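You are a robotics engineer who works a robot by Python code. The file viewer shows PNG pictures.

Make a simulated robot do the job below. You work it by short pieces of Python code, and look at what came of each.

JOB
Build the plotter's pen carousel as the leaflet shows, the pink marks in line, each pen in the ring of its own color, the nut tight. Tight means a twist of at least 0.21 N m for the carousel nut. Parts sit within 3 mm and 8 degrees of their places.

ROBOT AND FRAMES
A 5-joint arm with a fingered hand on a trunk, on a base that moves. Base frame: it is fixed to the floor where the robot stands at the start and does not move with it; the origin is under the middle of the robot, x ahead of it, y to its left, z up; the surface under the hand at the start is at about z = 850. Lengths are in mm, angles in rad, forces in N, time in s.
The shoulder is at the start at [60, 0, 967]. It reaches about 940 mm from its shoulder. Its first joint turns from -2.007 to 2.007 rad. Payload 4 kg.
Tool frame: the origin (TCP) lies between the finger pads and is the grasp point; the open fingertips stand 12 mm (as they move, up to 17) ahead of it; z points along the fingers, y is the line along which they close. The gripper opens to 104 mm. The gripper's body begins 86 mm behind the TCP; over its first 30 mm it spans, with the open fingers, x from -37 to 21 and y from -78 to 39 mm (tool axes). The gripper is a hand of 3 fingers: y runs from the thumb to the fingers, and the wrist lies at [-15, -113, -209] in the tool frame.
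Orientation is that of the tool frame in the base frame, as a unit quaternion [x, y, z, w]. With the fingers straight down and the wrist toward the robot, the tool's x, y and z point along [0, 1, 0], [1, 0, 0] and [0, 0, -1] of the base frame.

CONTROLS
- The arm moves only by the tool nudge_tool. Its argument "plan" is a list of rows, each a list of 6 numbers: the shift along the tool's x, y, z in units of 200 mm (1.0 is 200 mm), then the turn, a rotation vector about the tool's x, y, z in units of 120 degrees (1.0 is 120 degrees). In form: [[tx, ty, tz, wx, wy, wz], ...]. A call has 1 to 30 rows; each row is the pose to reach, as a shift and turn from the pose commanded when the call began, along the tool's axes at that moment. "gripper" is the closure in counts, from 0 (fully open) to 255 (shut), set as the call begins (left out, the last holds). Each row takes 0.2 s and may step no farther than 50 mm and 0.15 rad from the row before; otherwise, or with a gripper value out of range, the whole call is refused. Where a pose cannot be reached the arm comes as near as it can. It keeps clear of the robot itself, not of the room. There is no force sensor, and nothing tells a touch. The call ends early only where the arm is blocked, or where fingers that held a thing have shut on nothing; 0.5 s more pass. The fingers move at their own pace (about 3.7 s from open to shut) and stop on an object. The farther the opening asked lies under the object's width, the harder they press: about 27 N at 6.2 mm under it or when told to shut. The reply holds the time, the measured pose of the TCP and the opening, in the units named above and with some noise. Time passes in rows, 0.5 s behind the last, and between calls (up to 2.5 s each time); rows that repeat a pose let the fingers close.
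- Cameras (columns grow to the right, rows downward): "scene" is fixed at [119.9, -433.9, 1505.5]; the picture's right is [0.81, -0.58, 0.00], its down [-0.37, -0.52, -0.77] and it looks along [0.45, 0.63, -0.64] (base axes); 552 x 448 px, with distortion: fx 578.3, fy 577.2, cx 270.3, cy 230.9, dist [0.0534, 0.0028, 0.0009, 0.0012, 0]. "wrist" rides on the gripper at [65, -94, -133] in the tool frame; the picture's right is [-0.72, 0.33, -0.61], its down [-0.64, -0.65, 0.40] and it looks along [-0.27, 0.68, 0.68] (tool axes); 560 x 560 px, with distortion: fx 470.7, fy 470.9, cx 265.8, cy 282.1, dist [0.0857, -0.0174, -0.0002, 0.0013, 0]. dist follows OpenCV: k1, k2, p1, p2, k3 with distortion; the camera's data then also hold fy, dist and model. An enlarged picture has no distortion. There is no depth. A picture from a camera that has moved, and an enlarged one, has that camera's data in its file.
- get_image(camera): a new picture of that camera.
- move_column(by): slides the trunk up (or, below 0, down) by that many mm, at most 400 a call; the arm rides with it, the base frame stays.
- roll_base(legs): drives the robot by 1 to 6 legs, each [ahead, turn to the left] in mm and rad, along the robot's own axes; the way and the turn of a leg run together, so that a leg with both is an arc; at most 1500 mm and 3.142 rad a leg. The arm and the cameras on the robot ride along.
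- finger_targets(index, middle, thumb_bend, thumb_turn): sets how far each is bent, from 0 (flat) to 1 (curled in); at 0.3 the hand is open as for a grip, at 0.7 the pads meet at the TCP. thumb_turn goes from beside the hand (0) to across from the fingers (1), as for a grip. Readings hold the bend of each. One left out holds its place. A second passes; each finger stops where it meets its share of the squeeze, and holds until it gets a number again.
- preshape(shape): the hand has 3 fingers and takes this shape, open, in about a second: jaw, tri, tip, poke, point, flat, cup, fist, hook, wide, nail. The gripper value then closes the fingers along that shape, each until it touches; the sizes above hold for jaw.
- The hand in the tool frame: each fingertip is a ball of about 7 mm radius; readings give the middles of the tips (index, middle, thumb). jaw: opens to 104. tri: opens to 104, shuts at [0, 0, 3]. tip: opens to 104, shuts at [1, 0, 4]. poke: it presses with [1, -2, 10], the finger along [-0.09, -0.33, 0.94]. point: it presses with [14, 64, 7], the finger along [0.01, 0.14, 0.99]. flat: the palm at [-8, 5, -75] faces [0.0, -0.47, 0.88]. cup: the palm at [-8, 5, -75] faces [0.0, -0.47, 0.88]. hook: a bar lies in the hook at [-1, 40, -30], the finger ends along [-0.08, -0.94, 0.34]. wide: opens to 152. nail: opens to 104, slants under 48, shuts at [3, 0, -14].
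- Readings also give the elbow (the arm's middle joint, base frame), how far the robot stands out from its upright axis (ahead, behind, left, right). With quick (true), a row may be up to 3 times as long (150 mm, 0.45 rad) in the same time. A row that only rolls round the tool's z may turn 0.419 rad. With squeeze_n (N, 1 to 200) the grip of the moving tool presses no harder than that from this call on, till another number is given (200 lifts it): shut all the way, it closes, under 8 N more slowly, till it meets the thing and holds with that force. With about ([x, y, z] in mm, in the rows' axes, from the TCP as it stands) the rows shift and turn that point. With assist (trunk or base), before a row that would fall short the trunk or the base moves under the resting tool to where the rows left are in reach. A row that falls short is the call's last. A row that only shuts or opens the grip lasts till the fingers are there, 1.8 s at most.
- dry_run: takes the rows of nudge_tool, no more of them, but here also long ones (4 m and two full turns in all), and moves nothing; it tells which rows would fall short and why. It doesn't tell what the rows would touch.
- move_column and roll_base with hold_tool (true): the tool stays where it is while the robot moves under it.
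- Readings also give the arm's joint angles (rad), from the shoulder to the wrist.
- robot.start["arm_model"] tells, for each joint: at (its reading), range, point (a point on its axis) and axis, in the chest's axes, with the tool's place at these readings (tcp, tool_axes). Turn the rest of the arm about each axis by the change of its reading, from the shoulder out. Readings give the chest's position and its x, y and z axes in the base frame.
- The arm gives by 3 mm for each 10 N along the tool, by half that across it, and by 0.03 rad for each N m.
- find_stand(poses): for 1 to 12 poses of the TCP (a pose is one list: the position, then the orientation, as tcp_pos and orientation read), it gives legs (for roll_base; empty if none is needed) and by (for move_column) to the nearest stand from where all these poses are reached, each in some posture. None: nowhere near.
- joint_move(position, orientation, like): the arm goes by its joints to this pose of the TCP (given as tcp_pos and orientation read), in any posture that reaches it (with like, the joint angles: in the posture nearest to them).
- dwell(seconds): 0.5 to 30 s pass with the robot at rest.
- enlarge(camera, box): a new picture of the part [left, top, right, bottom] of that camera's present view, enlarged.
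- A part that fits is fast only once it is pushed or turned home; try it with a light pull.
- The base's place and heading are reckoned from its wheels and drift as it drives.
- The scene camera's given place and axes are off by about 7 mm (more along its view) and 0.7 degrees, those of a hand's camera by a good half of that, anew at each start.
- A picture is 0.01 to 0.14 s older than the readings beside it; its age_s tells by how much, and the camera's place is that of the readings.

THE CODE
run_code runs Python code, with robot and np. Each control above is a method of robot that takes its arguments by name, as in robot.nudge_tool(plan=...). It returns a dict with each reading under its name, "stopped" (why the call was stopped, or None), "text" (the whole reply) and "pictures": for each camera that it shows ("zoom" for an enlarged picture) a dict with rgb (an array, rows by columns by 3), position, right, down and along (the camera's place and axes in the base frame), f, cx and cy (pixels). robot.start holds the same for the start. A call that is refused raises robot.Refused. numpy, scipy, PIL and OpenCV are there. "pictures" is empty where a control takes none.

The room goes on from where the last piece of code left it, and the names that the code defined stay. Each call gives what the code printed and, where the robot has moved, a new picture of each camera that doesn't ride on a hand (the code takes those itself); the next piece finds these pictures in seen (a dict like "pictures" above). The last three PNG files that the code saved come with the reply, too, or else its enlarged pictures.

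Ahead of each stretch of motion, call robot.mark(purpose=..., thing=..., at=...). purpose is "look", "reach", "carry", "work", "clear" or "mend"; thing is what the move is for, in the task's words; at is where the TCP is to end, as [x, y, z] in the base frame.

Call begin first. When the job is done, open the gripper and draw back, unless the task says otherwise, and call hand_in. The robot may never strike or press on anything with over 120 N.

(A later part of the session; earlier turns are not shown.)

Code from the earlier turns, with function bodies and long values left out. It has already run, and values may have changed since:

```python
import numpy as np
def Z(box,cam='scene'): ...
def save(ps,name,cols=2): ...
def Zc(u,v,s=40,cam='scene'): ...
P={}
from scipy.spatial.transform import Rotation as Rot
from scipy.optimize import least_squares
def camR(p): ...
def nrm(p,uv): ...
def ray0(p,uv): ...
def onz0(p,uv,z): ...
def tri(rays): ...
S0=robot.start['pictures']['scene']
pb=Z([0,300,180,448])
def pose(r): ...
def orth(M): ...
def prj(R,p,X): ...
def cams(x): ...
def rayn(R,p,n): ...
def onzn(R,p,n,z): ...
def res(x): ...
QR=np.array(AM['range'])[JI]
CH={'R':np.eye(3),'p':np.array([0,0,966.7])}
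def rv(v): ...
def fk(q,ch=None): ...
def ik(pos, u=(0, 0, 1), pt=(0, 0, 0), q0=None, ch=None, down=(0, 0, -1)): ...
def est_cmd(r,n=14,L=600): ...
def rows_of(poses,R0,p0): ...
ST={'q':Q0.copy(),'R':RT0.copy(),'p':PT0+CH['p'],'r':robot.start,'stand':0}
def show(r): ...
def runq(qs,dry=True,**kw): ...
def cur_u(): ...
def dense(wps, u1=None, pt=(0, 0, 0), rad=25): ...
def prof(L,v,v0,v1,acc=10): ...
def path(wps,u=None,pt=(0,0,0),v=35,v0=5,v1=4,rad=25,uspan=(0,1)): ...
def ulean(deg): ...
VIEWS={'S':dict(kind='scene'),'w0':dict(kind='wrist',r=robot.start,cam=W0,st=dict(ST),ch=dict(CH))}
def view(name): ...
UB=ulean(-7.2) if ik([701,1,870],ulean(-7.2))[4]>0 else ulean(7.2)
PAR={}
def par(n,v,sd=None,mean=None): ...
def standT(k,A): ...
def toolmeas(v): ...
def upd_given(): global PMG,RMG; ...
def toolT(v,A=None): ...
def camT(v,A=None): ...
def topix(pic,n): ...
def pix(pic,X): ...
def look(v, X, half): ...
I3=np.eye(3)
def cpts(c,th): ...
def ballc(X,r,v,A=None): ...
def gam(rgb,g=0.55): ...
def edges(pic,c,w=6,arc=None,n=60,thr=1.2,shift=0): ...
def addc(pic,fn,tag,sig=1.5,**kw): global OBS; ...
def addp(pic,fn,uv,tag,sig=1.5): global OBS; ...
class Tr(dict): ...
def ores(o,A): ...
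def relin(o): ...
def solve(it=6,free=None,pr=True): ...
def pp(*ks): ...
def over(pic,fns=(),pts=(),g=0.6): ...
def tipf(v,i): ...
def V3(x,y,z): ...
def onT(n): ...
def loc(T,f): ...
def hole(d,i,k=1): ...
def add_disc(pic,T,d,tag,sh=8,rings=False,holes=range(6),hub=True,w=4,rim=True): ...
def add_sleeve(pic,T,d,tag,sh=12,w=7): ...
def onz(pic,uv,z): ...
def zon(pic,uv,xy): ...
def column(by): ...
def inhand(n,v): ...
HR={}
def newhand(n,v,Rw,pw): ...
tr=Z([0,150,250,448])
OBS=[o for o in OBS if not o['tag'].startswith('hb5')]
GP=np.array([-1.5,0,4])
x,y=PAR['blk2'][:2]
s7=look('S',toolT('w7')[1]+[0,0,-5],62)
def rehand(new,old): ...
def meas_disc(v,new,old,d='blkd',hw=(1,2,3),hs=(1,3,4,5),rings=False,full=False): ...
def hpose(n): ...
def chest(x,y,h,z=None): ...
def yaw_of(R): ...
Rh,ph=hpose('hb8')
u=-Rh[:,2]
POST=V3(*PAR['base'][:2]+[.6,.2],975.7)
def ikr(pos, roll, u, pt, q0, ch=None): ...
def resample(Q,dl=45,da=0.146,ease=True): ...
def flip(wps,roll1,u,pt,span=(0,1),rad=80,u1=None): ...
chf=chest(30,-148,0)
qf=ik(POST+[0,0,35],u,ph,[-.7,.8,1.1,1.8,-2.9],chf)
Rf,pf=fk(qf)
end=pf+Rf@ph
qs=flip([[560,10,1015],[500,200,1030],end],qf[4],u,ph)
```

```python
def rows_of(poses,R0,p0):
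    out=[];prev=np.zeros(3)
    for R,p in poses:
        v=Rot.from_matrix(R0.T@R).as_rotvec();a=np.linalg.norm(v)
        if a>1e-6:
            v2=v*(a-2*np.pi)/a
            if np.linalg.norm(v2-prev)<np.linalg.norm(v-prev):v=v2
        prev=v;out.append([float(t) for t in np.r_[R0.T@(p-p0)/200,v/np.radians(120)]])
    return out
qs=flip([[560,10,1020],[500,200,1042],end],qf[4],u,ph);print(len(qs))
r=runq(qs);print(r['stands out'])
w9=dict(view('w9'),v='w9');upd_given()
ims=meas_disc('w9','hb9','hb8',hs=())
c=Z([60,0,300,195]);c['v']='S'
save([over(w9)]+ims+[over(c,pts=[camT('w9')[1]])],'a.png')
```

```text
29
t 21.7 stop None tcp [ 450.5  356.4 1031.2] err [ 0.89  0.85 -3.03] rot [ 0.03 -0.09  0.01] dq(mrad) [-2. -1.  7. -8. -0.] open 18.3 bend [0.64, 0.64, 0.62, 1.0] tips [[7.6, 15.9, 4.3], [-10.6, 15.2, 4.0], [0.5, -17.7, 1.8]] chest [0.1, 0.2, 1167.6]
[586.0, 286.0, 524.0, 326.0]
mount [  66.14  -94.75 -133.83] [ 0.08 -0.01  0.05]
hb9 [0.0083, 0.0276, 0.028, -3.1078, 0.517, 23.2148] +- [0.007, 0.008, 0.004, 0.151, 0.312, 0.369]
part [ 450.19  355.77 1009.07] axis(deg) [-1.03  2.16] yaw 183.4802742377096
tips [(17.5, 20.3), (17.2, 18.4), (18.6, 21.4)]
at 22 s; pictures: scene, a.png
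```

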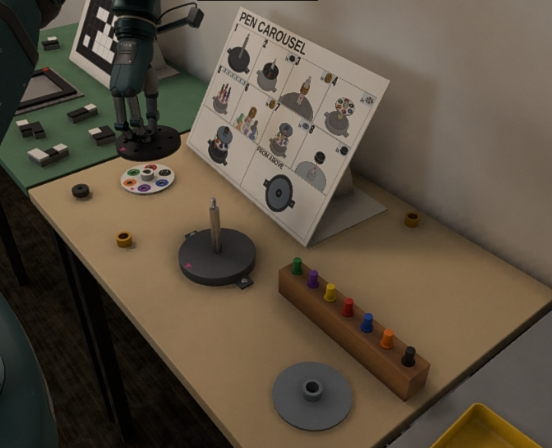

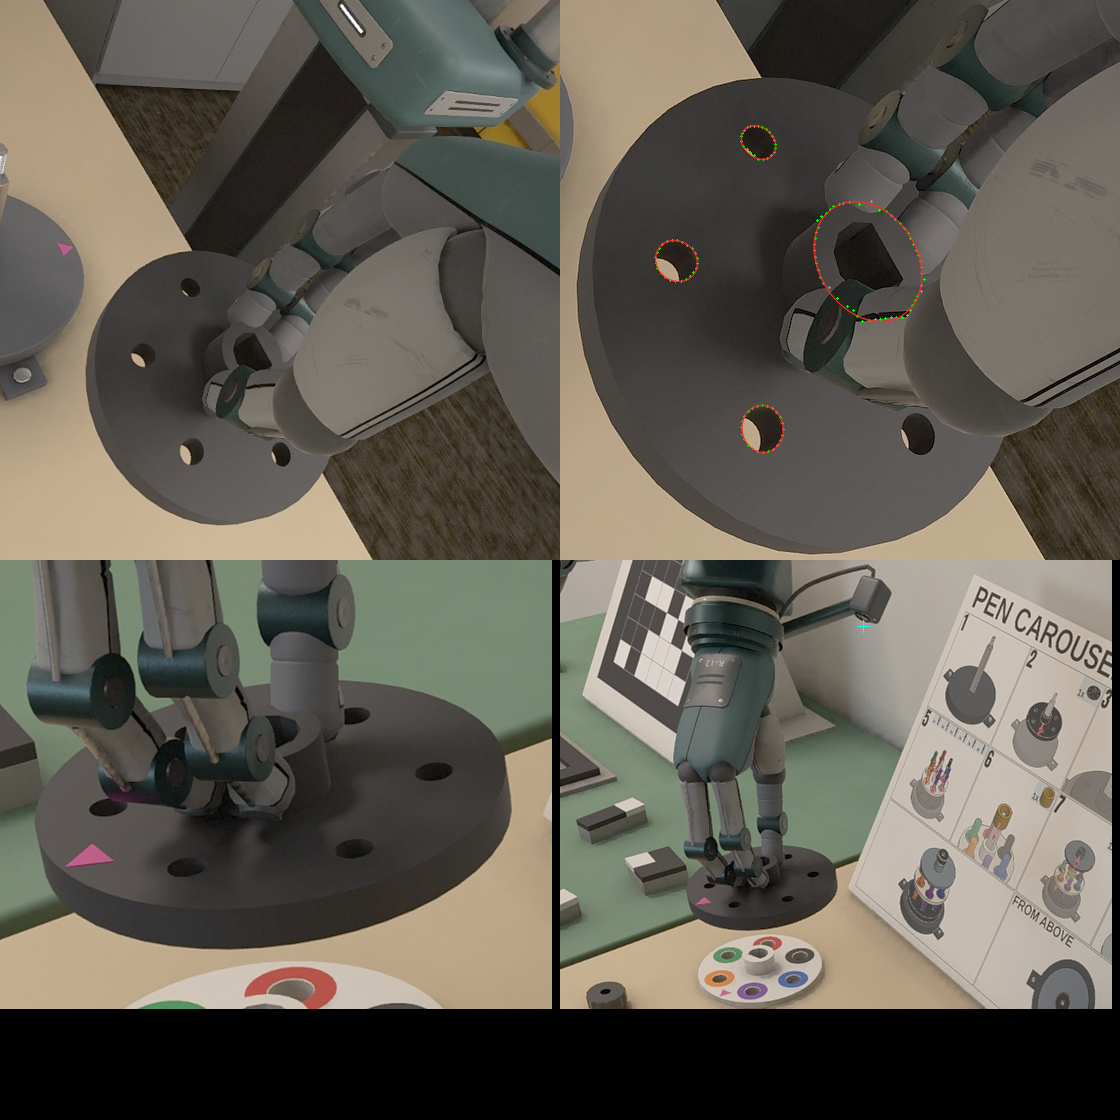

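```python
print([onz(w9,uv,0).round().tolist() for uv in [(95,83),(170,88),(240,92),(155,185),(500,380),(555,480),(375,555),(330,480)]])
a=Z([20,0,300,260],'wrist');b=Z([400,0,560,200],'wrist');a['v']=b['v']='w9'
bb=look('w9',[450,230,868],75);tp=look('w9',POST-[0,0,15],25)
T=inhand('hb9','w9');s9=look('S',T(PAR)[1]+[0,0,10],62)
for sh in(10,3):
    add_disc(s9,T,'blkd','hb9',sh,holes=[0,1,2],hub=False,rim=False);addc(s9,loc(T,lambda A:(0,0,0,A['blkd'][2])),'hb9bot',w=4+sh,arc=(-80,80));solve(pr=False)
pp('hb9','S','M','d_w9');R,p=T(PAR);print(p,np.degrees(R[:2,2]),yaw_of(R))
save([over(a,g=.45),over(b,g=.45),over(bb,[loc(onT('base'),lambda A:(0,0,18,64))]),over(tp,pts=[POST,POST-[0,0,15]]),over(s9)],'a.png',3)
```

```text
[[-316.0, -945.0, 0.0], [-639.0, -958.0, 0.0], [-1031.0, -975.0, 0.0], [-339.0, -489.0, 0.0], [-1541.0, 710.0, 0.0], [-1445.0, 1118.0, 0.0], [-423.0, 834.0, 0.0], [-406.0, 611.0, 0.0]]
hb9 [0.0072, 0.0293, 0.0301, -3.1711, 1.0597, 23.5146] +- [0.003, 0.004, 0.004, 0.368, 0.433, 0.573]
S [0.0059, -0.0052, -0.0004, 8.0774, 6.9813, -11.021] +- [0.001, 0.001, 0.002, 1.37, 1.375, 0.985]
M [0.0023, -0.0052, 0.0081, -5.9764, -4.969, 1.1915] +- [0.001, 0.001, 0.002, 0.44, 0.392, 0.527]
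d_w9 [-0.0, 0.0, -0.0001, -0.224, 0.042, -0.0681] +- [0.001, 0.001, 0.001, 0.467, 0.468, 0.438]
[ 449.5   355.52 1008.7 ] [-1.05  2.27] 183.3486811319835
at 22 s; pictures: a.png
```

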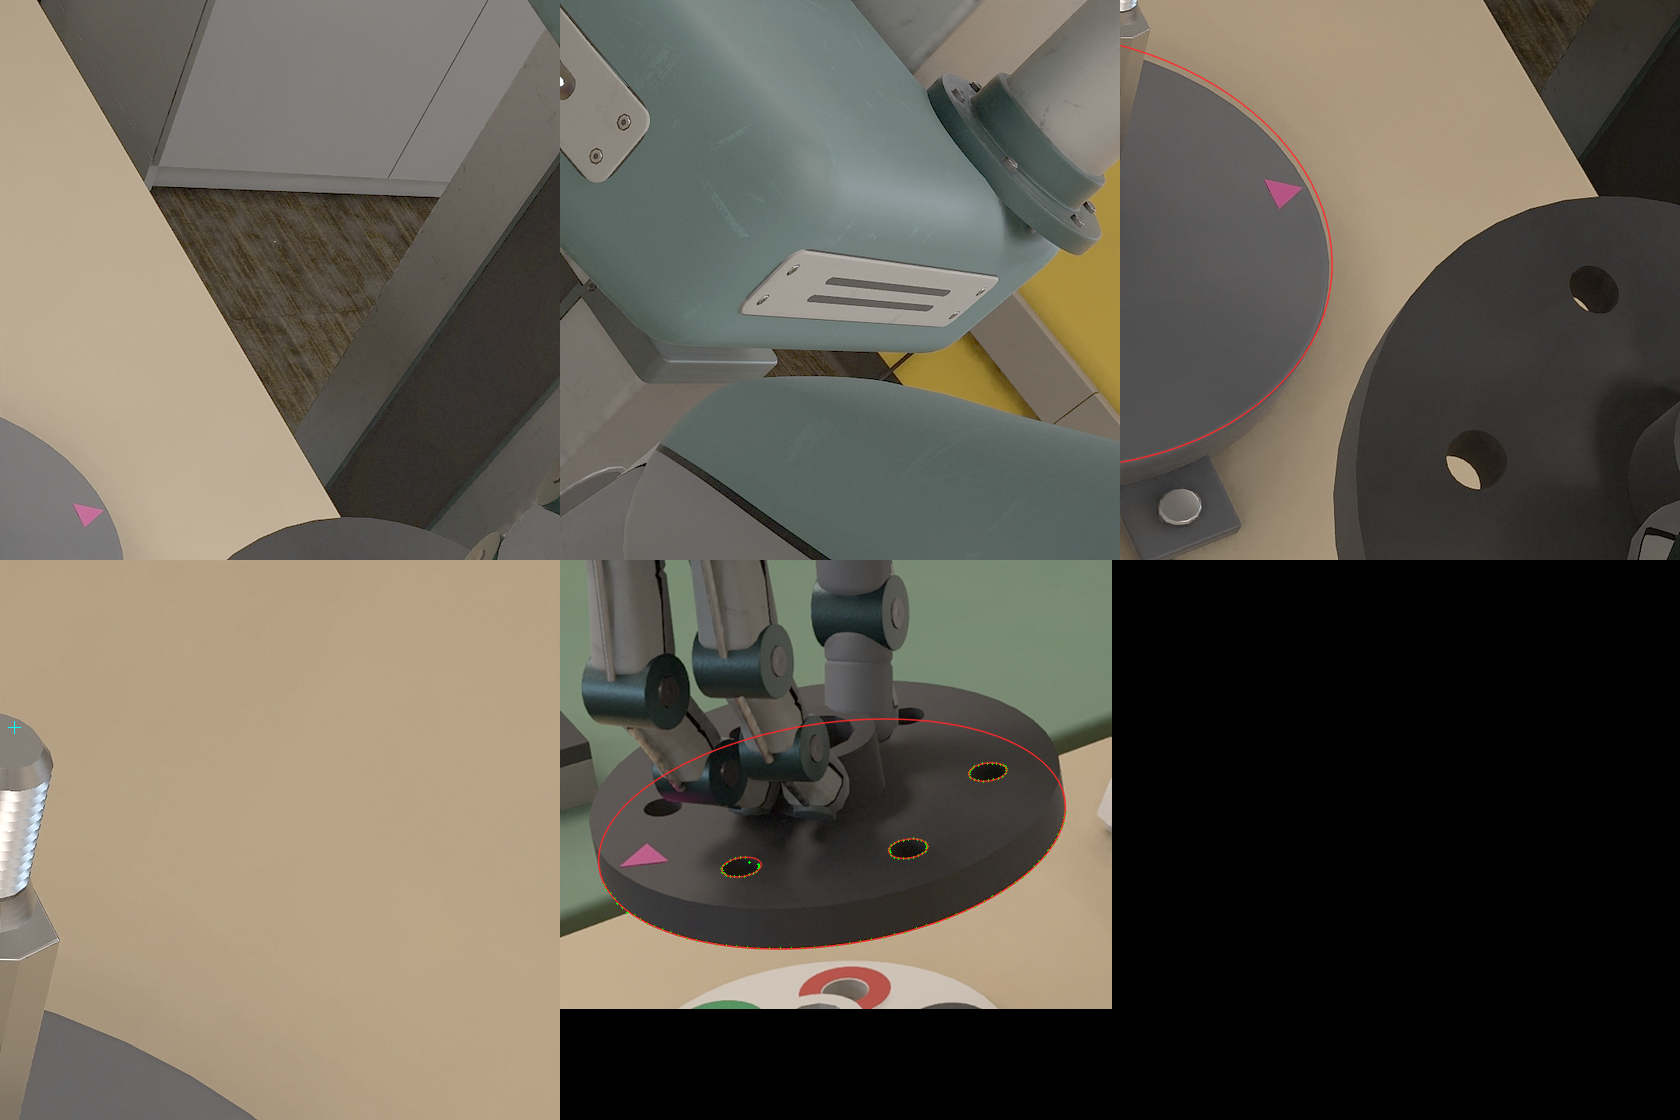

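```python
print('yellow',onz(b,(900-560,380),0),onz(b,(850-560,355),0))
par('postd',[126,106.6,4.9,6.1,3.2,18,61,52,5],[2,2,.3,.3,.5,.3,2,2,1])
def bpt(f): return lambda A:(lambda T:T[1]+T[0]@V3(*f(A['postd'])))(onT('base')(A))
F_top=bpt(lambda d:(0,0,d[0]));F_cL=bpt(lambda d:(d[2],-d[3],d[1]));F_cR=bpt(lambda d:(d[2],d[3],d[1]))
F_fL=bpt(lambda d:(d[2],-d[3],d[5]));F_fR=bpt(lambda d:(d[2],d[3],d[5]))
F_m=[bpt(lambda d:(d[6],0,d[5]+.3)),bpt(lambda d:(d[7],-d[8],d[5]+.3)),bpt(lambda d:(d[7],d[8],d[5]+.3))]
C_top=loc(onT('base'),lambda A:(0,0,A['postd'][0],A['postd'][4]))
par('scr',[74,8,4.5],2)
C_sL=loc(onT('base'),lambda A:(0,-A['scr'][0],A['scr'][1],A['scr'][2]));C_sR=loc(onT('base'),lambda A:(0,A['scr'][0],A['scr'][1],A['scr'][2]))
addp(P['top'],F_top,(265,89),'ptop',2);addp(P['top'],F_cL,(200,237),'cL',2);addp(P['top'],F_cR,(273,292),'cR',2)
addp(P['foot'],F_fL,(214,262),'fL',3);addp(P['foot'],F_fR,(276,314),'fR',3)
for i,(a_,b_) in enumerate(zip([(124,279),(149,247),(175,272)],[(183,187),(159,209),(144,179)])):
    addp(P['basemark'],F_m[i],a_,'bm%d'%i,2);addp(bb,F_m[i],b_,'bm%d'%i,1.5)
addp(tp,F_cL,(58,378),'cL',2)
addp(P['base'],lambda A:C_sR(A)[0],(393,381),'sR');addp(P['base'],lambda A:C_sL(A)[0],(164,175),'sL',2.5);addp(bb,lambda A:C_sL(A)[0],(60,506),'sL')
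solve(pr=False);addc(tp,C_top,'ctop',w=5,shift=6);addc(P['top'],C_top,'ctop',w=4);solve(pr=False)
pp('base','postd','scr','zt','S','M','hb9');print(np.degrees(PAR['base'][2]))
POST=F_top(PAR);Rh,ph=hpose('hb9');u=-Rh[:,2];print(u)
for sx,sy in [(90,-148),(90,-160),(95,-155),(100,-150)]:
    ch=chest(sx-60,sy,0);q=ik(POST,u,ph,[-.5,.6,1.2,1.8,-2.9],ch)
    print(sx,sy,q,yaw_of(fk(q,ch)[0]@Rh))
def drive(legs,s=(0,0,0)):
    x,y,h=s;out=[]
    for L,a in legs:
        for i in range(50): h+=a/100;x+=L/50*np.cos(h);y+=L/50*np.sin(h);h+=a/100;out.append((x,y,h))
    return np.array(out)
for legs in ([[-185,.8],[0,-1.6],[222,.8]],):
    o=drive(legs);print(o[49],o[-1])
    d=[]
    for x,y,h in o:
        e=rv([0,0,-h])@V3(352-x,-175-y,0);d.append(max(abs(e[0])-286,abs(e[1])-326))
    print(min(d))
```

```text
yellow [-3340.88  -685.98     0.  ] [-3142.06  -771.98     0.  ]
base [479.2422, 208.5766, 3.1918] +- [0.359, 0.445, 0.004]
postd [125.834, 106.7035, 4.8462, 6.0975, 3.0102, 18.0346, 61.8169, 52.4713, 5.0954] +- [0.274, 0.341, 0.148, 0.174, 0.071, 0.246, 0.345, 0.262, 0.245]
scr [74.336, 8.0834, 4.5] +- [0.413, 0.681, 2.0]
zt [849.7911] +- [0.542]
S [0.0058, -0.0054, -0.0013, 7.5693, 7.6363, -11.1795] +- [0.001, 0.001, 0.002, 1.301, 1.247, 0.973]
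M [0.0021, -0.0049, 0.0087, -5.841, -4.9325, 1.231] +- [0.001, 0.001, 0.002, 0.388, 0.384, 0.519]
hb9 [0.0067, 0.0292, 0.0308, -3.0526, 1.0968, 23.5511] +- [0.003, 0.004, 0.003, 0.328, 0.428, 0.564]
182.87594683317226
[-0.1  -0.01  1.  ]
90 -148 [-0.78  1.02  0.97  1.82 -2.99] 186.01620144483323
90 -160 [-0.79  1.05  0.9   1.85 -2.99] 186.9296434439393
95 -155 [-0.79  1.02  0.96  1.82 -2.99] 186.93663479311405
100 -150 [-0.79  1.    1.01  1.8  -2.99] 186.9438157125907
[-165.89  -70.14    0.8 ] [  33.18 -154.3     0.  ]
32.821926897583126
at 22 s; pictures: none, as the robot has not moved
```

```python
legs=[[-140,.75],[0,-1.5],[170,.75]];print(drive(legs)[-1])
r=robot.roll_base(legs=legs);print(r['text'])
ST['r']=r
Rc,pc,e=est_cmd(r,n=20);print(pc,e)
def after_drive(r,Rc,pc):
    Rl,pl=fk(ST['q'],{'R':I3,'p':np.zeros(3)})
    M=Rc@Rl.T;print('chest from cmd',pc-M@pl,Rot.from_matrix(M).as_rotvec()*1000)
    return M,pc-M@pl
after_drive(r,Rc,pc)
```

```text
[  27.27 -110.9    -0.  ]
clock: 29.9
tcp_pos: [492.8, 213.6, 1032.1]
orientation: [0.871, -0.486, 0.056, 0.042]
opening: 17.6
shape: jaw
bend: [0.64, 0.64, 0.63, 1.0]
fingertips: [[5.8, 16.3, 3.4], [-10.6, 15.2, 4.0], [-0.4, -16.7, 3.2]]
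joint angles: [-0.782, 0.99, 0.0, 0.93, 0.0, 1.899, -2.918]
elbow: [310.6, 83.1, 1323.4]
trunk travel left (down, up): [-680.0, 310.0]
robot x, y, heading: [29.2, -121.1, -0.049]
stands out: [587.0, 286.0, 524.0, 326.0]
chest position: [26.1, -117.6, 1166.3]
chest axes: [[0.9987, -0.0509, -0.0003], [0.0509, 0.9987, -0.0004], [0.0003, 0.0004, 1.0]]
[ 493.02  213.42 1032.27] 0.38636889129962687
chest from cmd [  25.31 -118.37 1163.98] [  0.96  -1.6  -52.04]
at 30 s; pictures: scene
```

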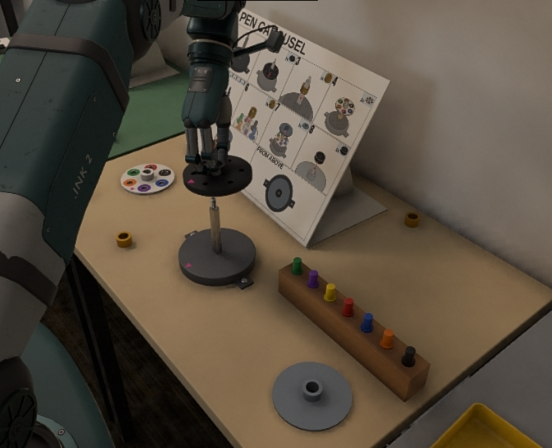

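```python
def ikpose(R,p,q0):
    def f(q):
        R2,p2=fk(q);return np.r_[p2-p,200*Rot.from_matrix(R2@R.T).as_rotvec()]
    return least_squares(f,q0).x
CH.update(chest(25.7,-118,-.0512,1167.0));ST.update(R=Rc,p=pc,q=ikpose(Rc,pc,ST['q']),stand=1);par('stand1',[0,0,0],[15,15,.04])
w10=dict(view('w10'),v='w10');upd_given()
rehand('hb10','hb9');T=inhand('hb10','w10');a=look('w10',T(PAR)[1]+[0,0,10],70);b=look('S',T(PAR)[1]+[0,0,0],70)
for sh in (12,3): add_disc(a,T,'blkd','hb10',sh,holes=[1,2,3],rim=False);solve(free=['hb10'],pr=False)
for sh in (30,8,3):
    addc(b,loc(T,lambda A:(0,0,0,A['blkd'][2])),'hb10bot',w=5,shift=sh,arc=(-85,85))
    if sh<20: add_disc(b,T,'blkd','hb10',sh,holes=[0,1,2],hub=False,rim=False)
    solve(free=['stand1'] if sh>20 else ['stand1','hb10','d_w10'],pr=False)
pp('stand1','hb10');R,p=T(PAR);print(p,np.degrees(R[:2,2]),yaw_of(R))
save([over(w10,[loc(onT('lid'),lambda A:(0,0,4,52))],[PAR['Xyellow'],PAR['Xred']]),over(a),over(b)],'a.png',3)
```

```text
mount [  65.11  -96.13 -132.08] [ 0.01  0.15 -0.08]
stand1 [-1.645, -1.4303, -0.0023] +- [1.337, 3.109, 0.006]
hb10 [-0.0034, 0.0232, 0.0455, -3.2945, 1.0, 23.6645] +- [0.004, 0.005, 0.003, 0.127, 0.238, 0.345]
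[ 491.3   210.63 1008.23] [-0.37  2.3 ] 179.1916554386724
at 30 s; pictures: a.png
```

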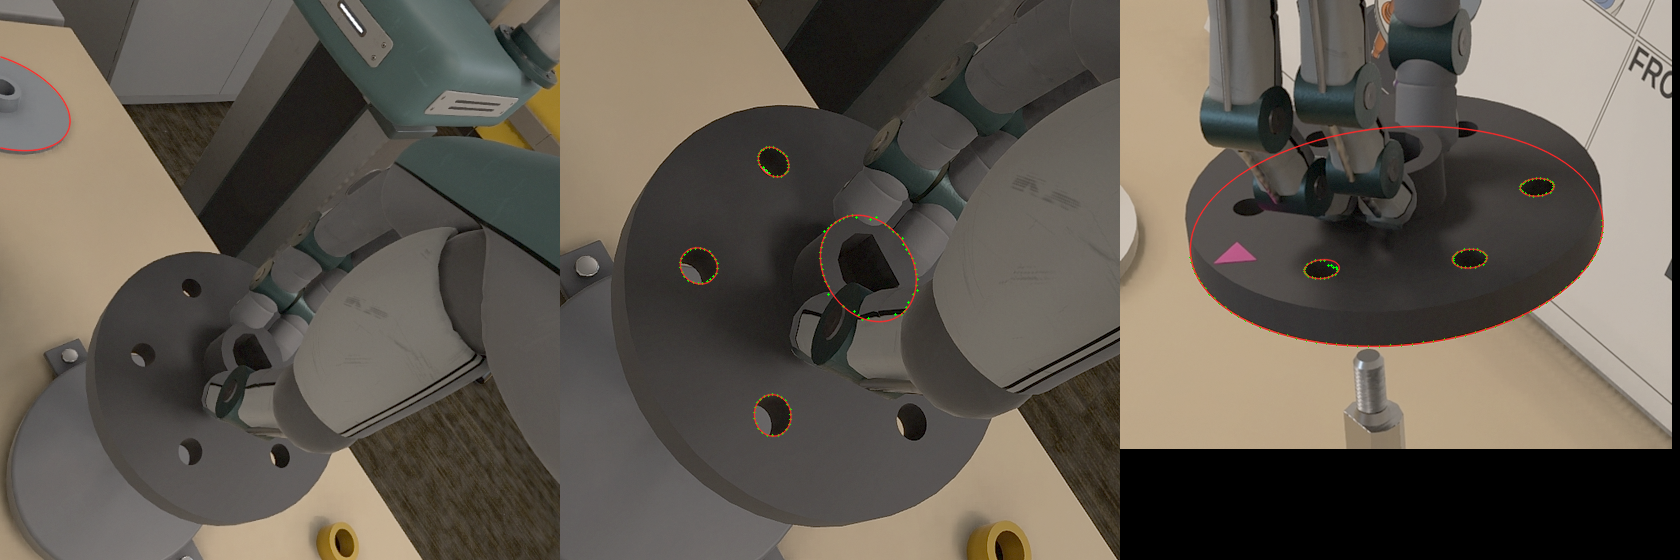

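```python
def add_base(v,top=(100,260),bot=None,scr=('R',)):
    out=[]
    for s_ in scr:
        C=C_sR if s_=='R' else C_sL;a=look(v,C(PAR)[0],25);addc(a,C,'cs'+s_,w=4,shift=20,n=30,arc=(80,280));out.append(a)
    if bot:
        a=look(v,V3(*PAR['base'][:2],860),85);addc(a,loc(onT('base'),lambda A:(0,0,0.6,A['based'][0])),'basebot',w=5,arc=('abs',)+bot);out.append(a)
    return out
par('scr',[74.3,8,5.2],[2,2,1])
sR=look('S',C_sR(PAR)[0],30);addc(sR,C_sR,'csR',w=5,shift=5,n=30,arc=(80,280))
L=add_base('w10')
l10=look('w10',V3(*PAR['lid'],858),60);s110=look('w10',V3(*PAR['s1'],860),30)
add_disc(l10,onT('lid'),'lidd','lid',8,holes=[]);add_sleeve(s110,onT('s1'),'s1d','s1',15)
solve(pr=False)
pp('stand1','base','scr','zt','S','M','hb10','d_w10','lid','s1');R,p=T(PAR);print(p,np.degrees(R[:2,2]),yaw_of(R),np.degrees(PAR['base'][2]))
save([over(x) for x in [sR]+L+[l10,s110]],'a.png')
def tob(X):
    R,p=standT(ST['stand'],PAR);return R.T@(np.array(X,float)-p)
POST=F_top(PAR);Rh,ph=hpose('hb10');u=-Rh[:,2]
q=ik(tob(POST),u,ph,ST['q']);print(q,yaw_of(standT(1,PAR)[0]@fk(q)[0]@Rh))
```

```text
stand1 [-1.0649, -2.2788, 0.0001] +- [0.816, 1.159, 0.002]
base [479.4686, 208.904, 3.2011] +- [0.353, 0.43, 0.003]
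scr [73.2459, 5.4431, 5.33] +- [0.26, 0.213, 0.072]
zt [850.2363] +- [0.534]
S [0.0078, -0.0053, -0.0001, 8.4313, 5.9442, -11.9899] +- [0.001, 0.001, 0.002, 1.289, 1.194, 0.929]
M [0.0005, -0.0052, 0.007, -6.0871, -5.5442, 1.2614] +- [0.001, 0.001, 0.002, 0.36, 0.372, 0.508]
hb10 [0.0006, 0.0226, 0.0458, -3.2771, 0.4189, 23.1811] +- [0.003, 0.004, 0.003, 0.317, 0.399, 0.526]
d_w10 [0.0006, 0.0032, 0.0, -0.0012, -0.0025, -0.8027] +- [0.001, 0.001, 0.001, 0.5, 0.5, 0.298]
lid [438.6169, -89.7551] +- [0.562, 0.567]
s1 [372.0728, 338.7726] +- [0.561, 0.648]
[ 491.76  211.35 1007.86] [-0.37  2.12] 179.34785052730476 183.4107102223587
[-0.79  0.97  1.06  1.77 -2.97] 182.26696412493757
at 30 s; pictures: a.png
```

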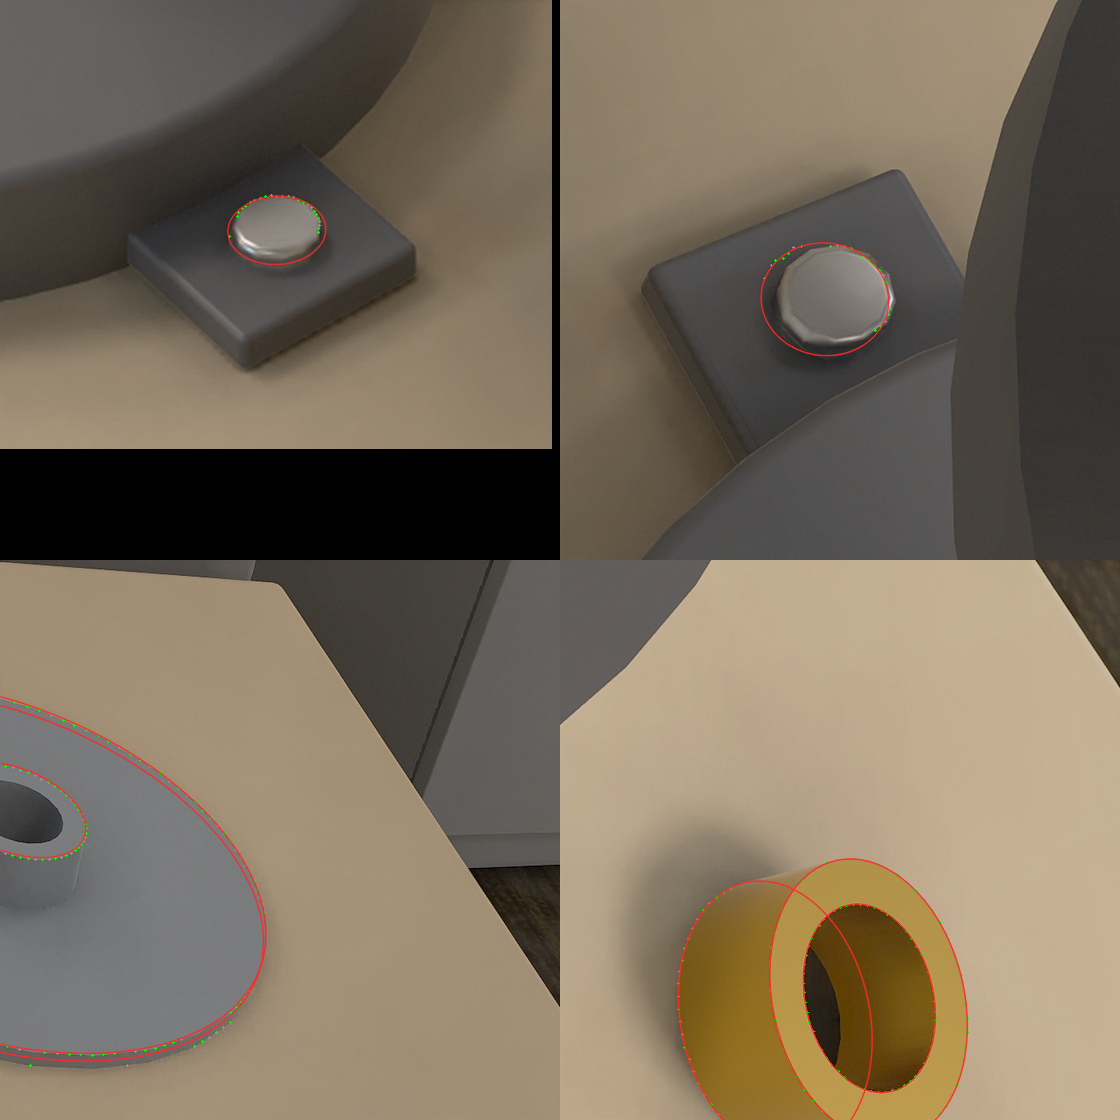

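```python
OBS=[o for o in OBS if not(o['tag']=='csR' or (o['tag']=='lidbot' and o['v']=='w10'))]
F_sR=lambda A:C_sR(A)[0];F_sL=lambda A:C_sL(A)[0]
addp(sR,F_sR,(276,223),'sR');addp(L[0],F_sR,(278,292),'sR')
solve(pr=False);pp('stand1','base','scr','hb10','d_w10')
def tobv(d): return standT(ST['stand'],PAR)[0].T@np.array(d,float)
def err_now(v): return tob(toolT(v)[1])-VIEWS[v]['st']['p']
POST=F_top(PAR);Rh,ph=hpose('hb10');u=-Rh[:,2];print(POST,err_now('w10'))
r=runq(path([tob(POST+[.5,0,12]),tob(POST+[.5,0,-9])],u=u,pt=ph,v=8,v0=3,v1=2,rad=8,uspan=(0,.5)))
w11=dict(view('w11'),v='w11');upd_given()
def meas_B(v,new,old,hs=(0,1,2)):
    rehand(new,old);T=inhand(new,v);a=look(v,T(PAR)[1]+[0,0,10],65);b=look('S',T(PAR)[1]+[0,0,0],62)
    for sh in (10,3):
        add_disc(a,T,'blkd',new,sh,holes=[1,2,3],rim=False);addc(a,loc(T,lambda A:(0,0,0,A['blkd'][2])),new+'bot',w=4+sh,arc=(-60,40))
        addc(b,loc(T,lambda A:(0,0,0,A['blkd'][2])),new+'bot',w=4,shift=sh,arc=(-85,85));add_disc(b,T,'blkd',new,sh,holes=hs,hub=False,rim=False)
        solve(free=[new,'d_'+v],pr=False)
    return T,a,b
T,a,b=meas_B('w11','hb11','hb10')
sc=look('w11',F_sR(PAR),25);s1_=look('w11',V3(*PAR['s1'],860),30);l_=look('w11',V3(*PAR['base'][:2],860),90)
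solve(pr=False);R,p=T(PAR);print(p-F_top(PAR),np.degrees(R[:2,2]),yaw_of(R),err_now('w11'))
save([over(w11),over(a),over(b),over(sc,pts=[F_sR(PAR)]),over(s1_),over(l_,[loc(onT('base'),lambda A:(0,0,0.6,A['based'][0]))])],'a.png',3)
```

```text
stand1 [-1.8001, -2.2849, -0.0017] +- [0.816, 1.159, 0.002]
base [479.2438, 208.5579, 3.1927] +- [0.353, 0.431, 0.003]
scr [73.9441, 7.791, 5.2] +- [0.269, 0.297, 1.0]
hb10 [-0.004, 0.0231, 0.0452, -3.3094, 1.0207, 23.6994] +- [0.003, 0.004, 0.003, 0.316, 0.4, 0.526]
d_w10 [0.0001, 0.0001, 0.0, -0.002, -0.0025, 0.3817] +- [0.001, 0.001, 0.001, 0.5, 0.5, 0.312]
[479.24 208.56 975.54] [0.65 0.56 0.17]
t 31.5 stop None tcp [484.  210.6 989.7] err [ 1.41 -0.95 -0.75] rot [ 0.14 -0.    0.07] dq(mrad) [-0. -2.  3. -3. -3.] open 17.6 bend [0.64, 0.64, 0.63, 1.0] tips [[5.8, 16.3, 3.4], [-10.6, 15.2, 4.0], [-0.4, -16.7, 3.2]] chest [26.0, -117.9, 1166.3]
mount [  64.55  -93.83 -131.66] [-0.01  0.09  0.06]
[ 1.11  0.2  -9.68] [-0.05 -0.02] 182.82346246135097 [ 0.84 -0.28 -0.68]
at 32 s; pictures: scene, a.png
```

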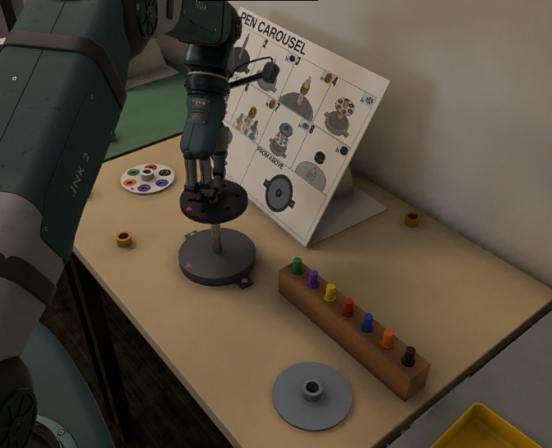

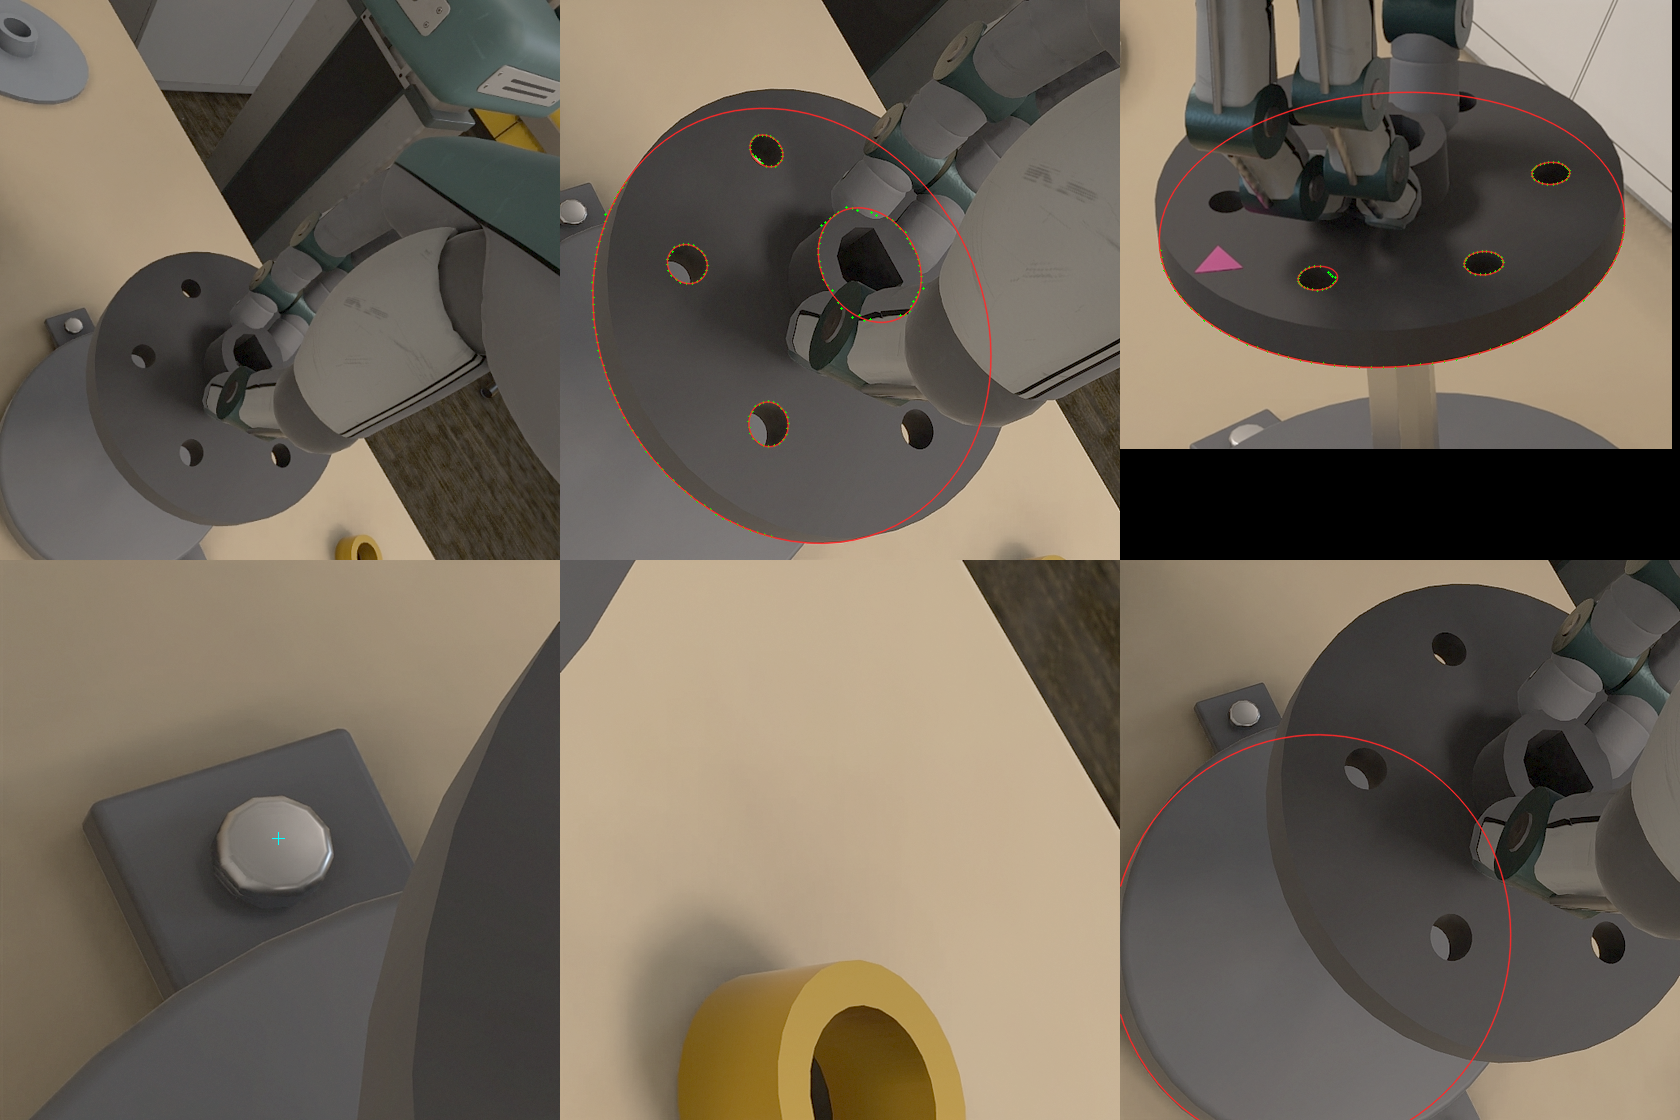

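```python
addp(sc,F_sR,(277,278),'sR');add_sleeve(s1_,onT('s1'),'s1d','s1',8);solve(pr=False)
R,p=T(PAR);POST=F_top(PAR);e=p-POST;print(e,yaw_of(R),np.degrees(PAR['base'][2]))
c=ST['p']+ST['R']@ph;c1=c-tobv([e[0],e[1],0])*0.9
r=runq(path([c1+[0,0,-3],c1+[0,0,-15]],u=u,pt=ph,v=2.5,v0=2,v1=2,rad=1))
w12=dict(view('w12'),v='w12');upd_given()
T,a,b=meas_B('w12','hb12','hb11');solve(pr=False);R,p=T(PAR);print(p-F_top(PAR),np.degrees(R[:2,2]),yaw_of(R),err_now('w12'));pp('hb11','hb12')
save([over(a),over(b)],'a.png')
```

```text
[ 1.1   0.21 -9.68] 182.82779490071232 182.94192022804762
t 33.2 stop None tcp [480.9 210.3 975.2] err [-0.69 -1.06 -0.25] rot [0.04 0.05 0.01] dq(mrad) [ 1. -1.  0. -1. -3.] open 17.6 bend [0.64, 0.64, 0.63, 1.0] tips [[5.8, 16.3, 3.4], [-10.6, 15.2, 4.0], [-0.4, -16.7, 3.2]] chest [25.9, -117.7, 1166.3]
mount [  65.82  -96.46 -131.86] [ 0.04  0.05 -0.01]
[  0.32   0.01 -23.88] [ 0.3  -0.06] 183.05119059854164 [ 0.83 -0.41  0.03]
hb11 [-0.0024, 0.0247, 0.0337, -3.4516, 0.9005, 23.6696] +- [0.003, 0.004, 0.003, 0.311, 0.39, 0.52]
hb12 [-0.0058, 0.0201, 0.0302, -3.564, 0.9472, 23.588] +- [0.004, 0.004, 0.003, 0.313, 0.398, 0.536]
at 33 s; pictures: scene, a.png
```

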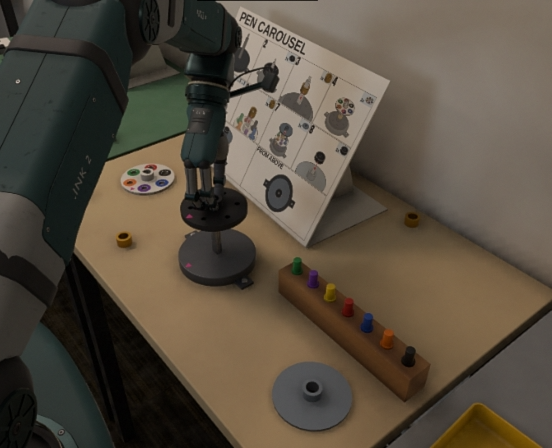

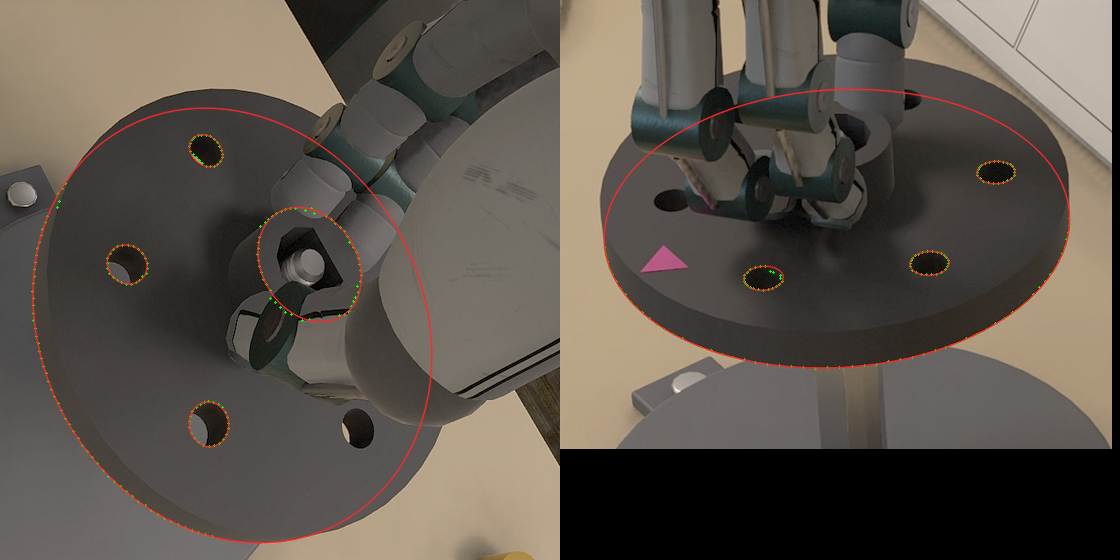

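```python
c=ST['p']+ST['R']@ph
r=runq(path([[c[0],c[1],884]],u=u,pt=ph,v=9,v0=3,v1=2))
w13=dict(view('w13'),v='w13');upd_given()
T,a,b=meas_B('w13','hb13','hb12');solve(pr=False);R,p=T(PAR);print(p-F_top(PAR),np.degrees(R[:2,2]),yaw_of(R),err_now('w13'));pp('hb13')
g=look('S',POST-[0,0,20],70)
save([over(w13,pts=[POST]),over(b),over(g,pts=[POST])],'a.png',3)
```

```text
t 35.2 stop None tcp [480.8 211.5 908.3] err [-0.79  0.14  0.39] rot [-0.02 -0.05 -0.04] dq(mrad) [-2. -1. -0.  1.  1.] open 17.6 bend [0.64, 0.64, 0.63, 1.0] tips [[5.8, 16.3, 3.4], [-10.6, 15.2, 4.0], [-0.4, -16.7, 3.2]] chest [25.9, -117.9, 1166.3]
mount [  65.15  -97.21 -131.74] [ 0.11  0.09 -0.03]
[  0.03   1.14 -91.34] [-0.11  0.  ] 183.32874366523518 [0.42 0.74 0.12]
hb13 [-0.0011, 0.0232, 0.0253, -3.5297, 0.8999, 23.5752] +- [0.004, 0.004, 0.003, 0.314, 0.4, 0.543]
at 35 s; pictures: scene, a.png
```

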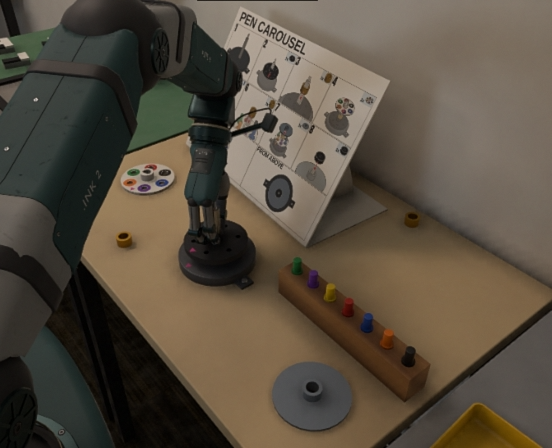

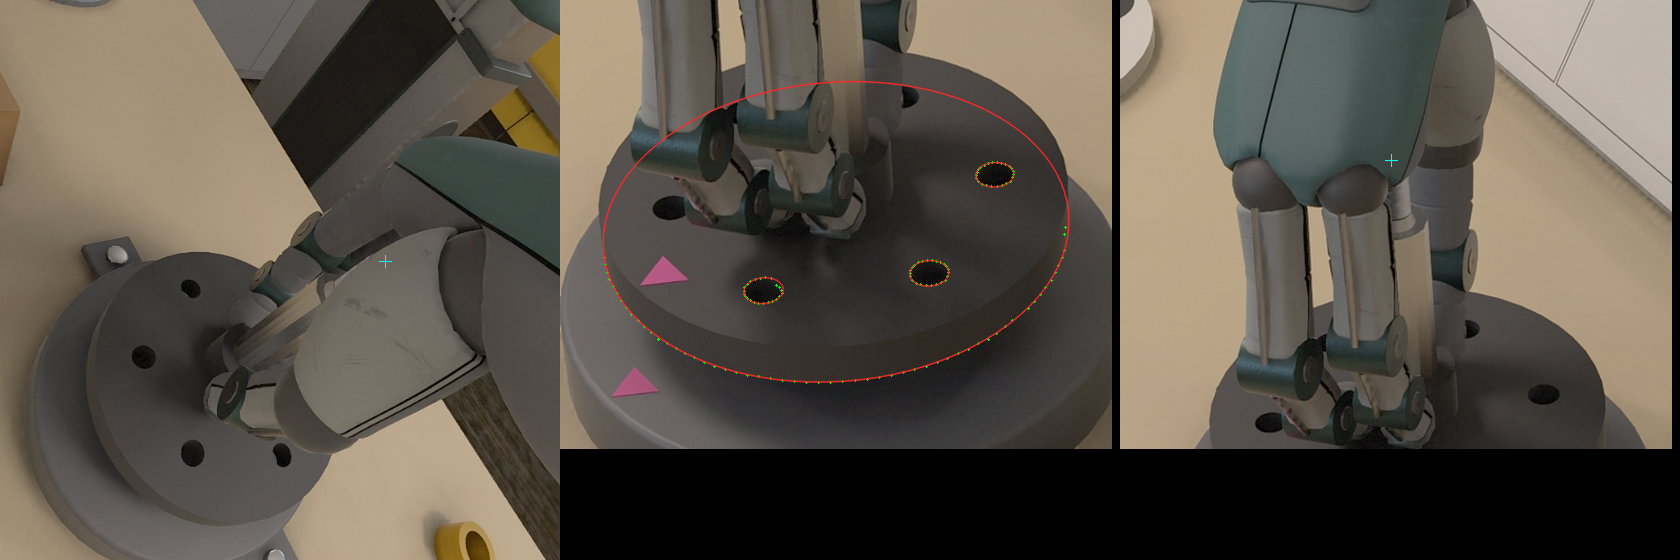

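```python
c=ST['p']+ST['R']@ph
r=runq(path([[c[0],c[1]-.4,879]],u=u,pt=ph,v=2.5,v0=2,v1=2))
robot.mark(purpose='clear',thing='black disc',at=[481,211,1005])
c=ST['p']+ST['R']@ph
qs=[ST['q']]*4+path([[c[0],c[1],982]],u=u,pt=ph,v=22,v0=4,v1=12)
r=runq(qs,gripper=140)
w14=dict(view('w14'),v='w14');upd_given()
def onP(n): return lambda A:(rv([0,0,A[n][3]]),V3(A['base'][0]+A[n][0],A['base'][1]+A[n][1],A['zt'][0]+A[n][2]))
par('blkP',[0,0,18,PAR['base'][2]],[1,1,10,.2])
a=look('w14',V3(*POST[:2],880),75);b=look('S',V3(*POST[:2],880),72);tp=look('w14',POST-[0,0,10],20)
for sh in (10,3):
    add_disc(a,onP('blkP'),'blkd','blkP',sh,holes=[1,2,3],hub=False,rim=False);add_disc(b,onP('blkP'),'blkd','blkP',sh,hub=False,rim=False);solve(free=['blkP','d_w14'],pr=False)
addc(tp,C_top,'ctop',w=5,shift=20);solve(pr=False)
pp('blkP','base');print(np.degrees(PAR['blkP'][3]))
save([over(a),over(b),over(tp,pts=[F_cR(PAR),F_cL(PAR)])],'a.png',3)
def tray(pic,uv,v):
    o,d=rayn(*camT(pic['v']),nrm(pic,uv)[0]);R,p=toolT(v);return R.T@(o-p),R.T@d
for n,ua,ub in [('tIP',(755,199),(1435,262)),('tMCP',(742,100),(1447,135)),('mDIP',(977,179),(1319,422)),('mPIP',(1060,114),(1279,371)),('iDIP',(922,136),(1388,403)),('iPIP',(970,47),(1366,349))]:
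    print(n,tri([tray(s7,(ua[0]-560,ua[1]),'w7'),tray(g,(ub[0]-1120,ub[1]),'w13')]))
```

```text
t 36.0 stop None tcp [482.3 211.7 903.6] err [0.71 0.74 0.69] rot [-0.01  0.21  0.13] dq(mrad) [-2. -2.  1.  1. -1.] open 17.6 bend [0.64, 0.64, 0.63, 1.0] tips [[5.8, 16.3, 3.4], [-10.6, 15.2, 4.0], [-0.4, -16.7, 3.2]] chest [25.9, -117.8, 1166.3]
t 39.3 stop None tcp [ 481.   212.6 1006.4] err [-0.59  1.64  0.49] rot [ 0.08 -0.1   0.15] dq(mrad) [-3. -3.  4. -2. -1.] open 46.4 bend [0.52, 0.52, 0.52, 1.0] tips [[6.1, 31.0, 3.7], [-11.0, 30.8, 4.8], [0.1, -31.5, 2.9]] chest [25.9, -117.8, 1166.3]
mount [  66.71  -94.16 -132.27] [0.06 0.08 0.06]
blkP [-0.4156, 0.1546, 18.188, 3.1859] +- [0.118, 0.152, 0.245, 0.002]
base [479.2083, 208.5751, 3.1939] +- [0.348, 0.426, 0.003]
182.53895848177564
tIP (array([ -1.02, -25.92, -15.59]), [np.float64(0.5886974917554322), np.float64(0.5886974917553819)])
tMCP (array([  2.25, -36.14, -49.2 ]), [np.float64(0.49306200275017753), np.float64(0.4930620027501664)])
mDIP (array([-8.65, 31.81, -5.11]), [np.float64(1.793851400693304), np.float64(1.7938514006933113)])
mPIP (array([-12.7 ,  42.33, -27.89]), [np.float64(0.1781020470711725), np.float64(0.17810204707114222)])
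iDIP (array([ 6.43, 24.76, -7.85]), [np.float64(0.2089601731159496), np.float64(0.20896017311592868)])
iPIP (array([  8.5 ,  32.89, -31.58]), [np.float64(0.5827739708613252), np.float64(0.5827739708613198)])
at 39 s; pictures: scene, a.png
```

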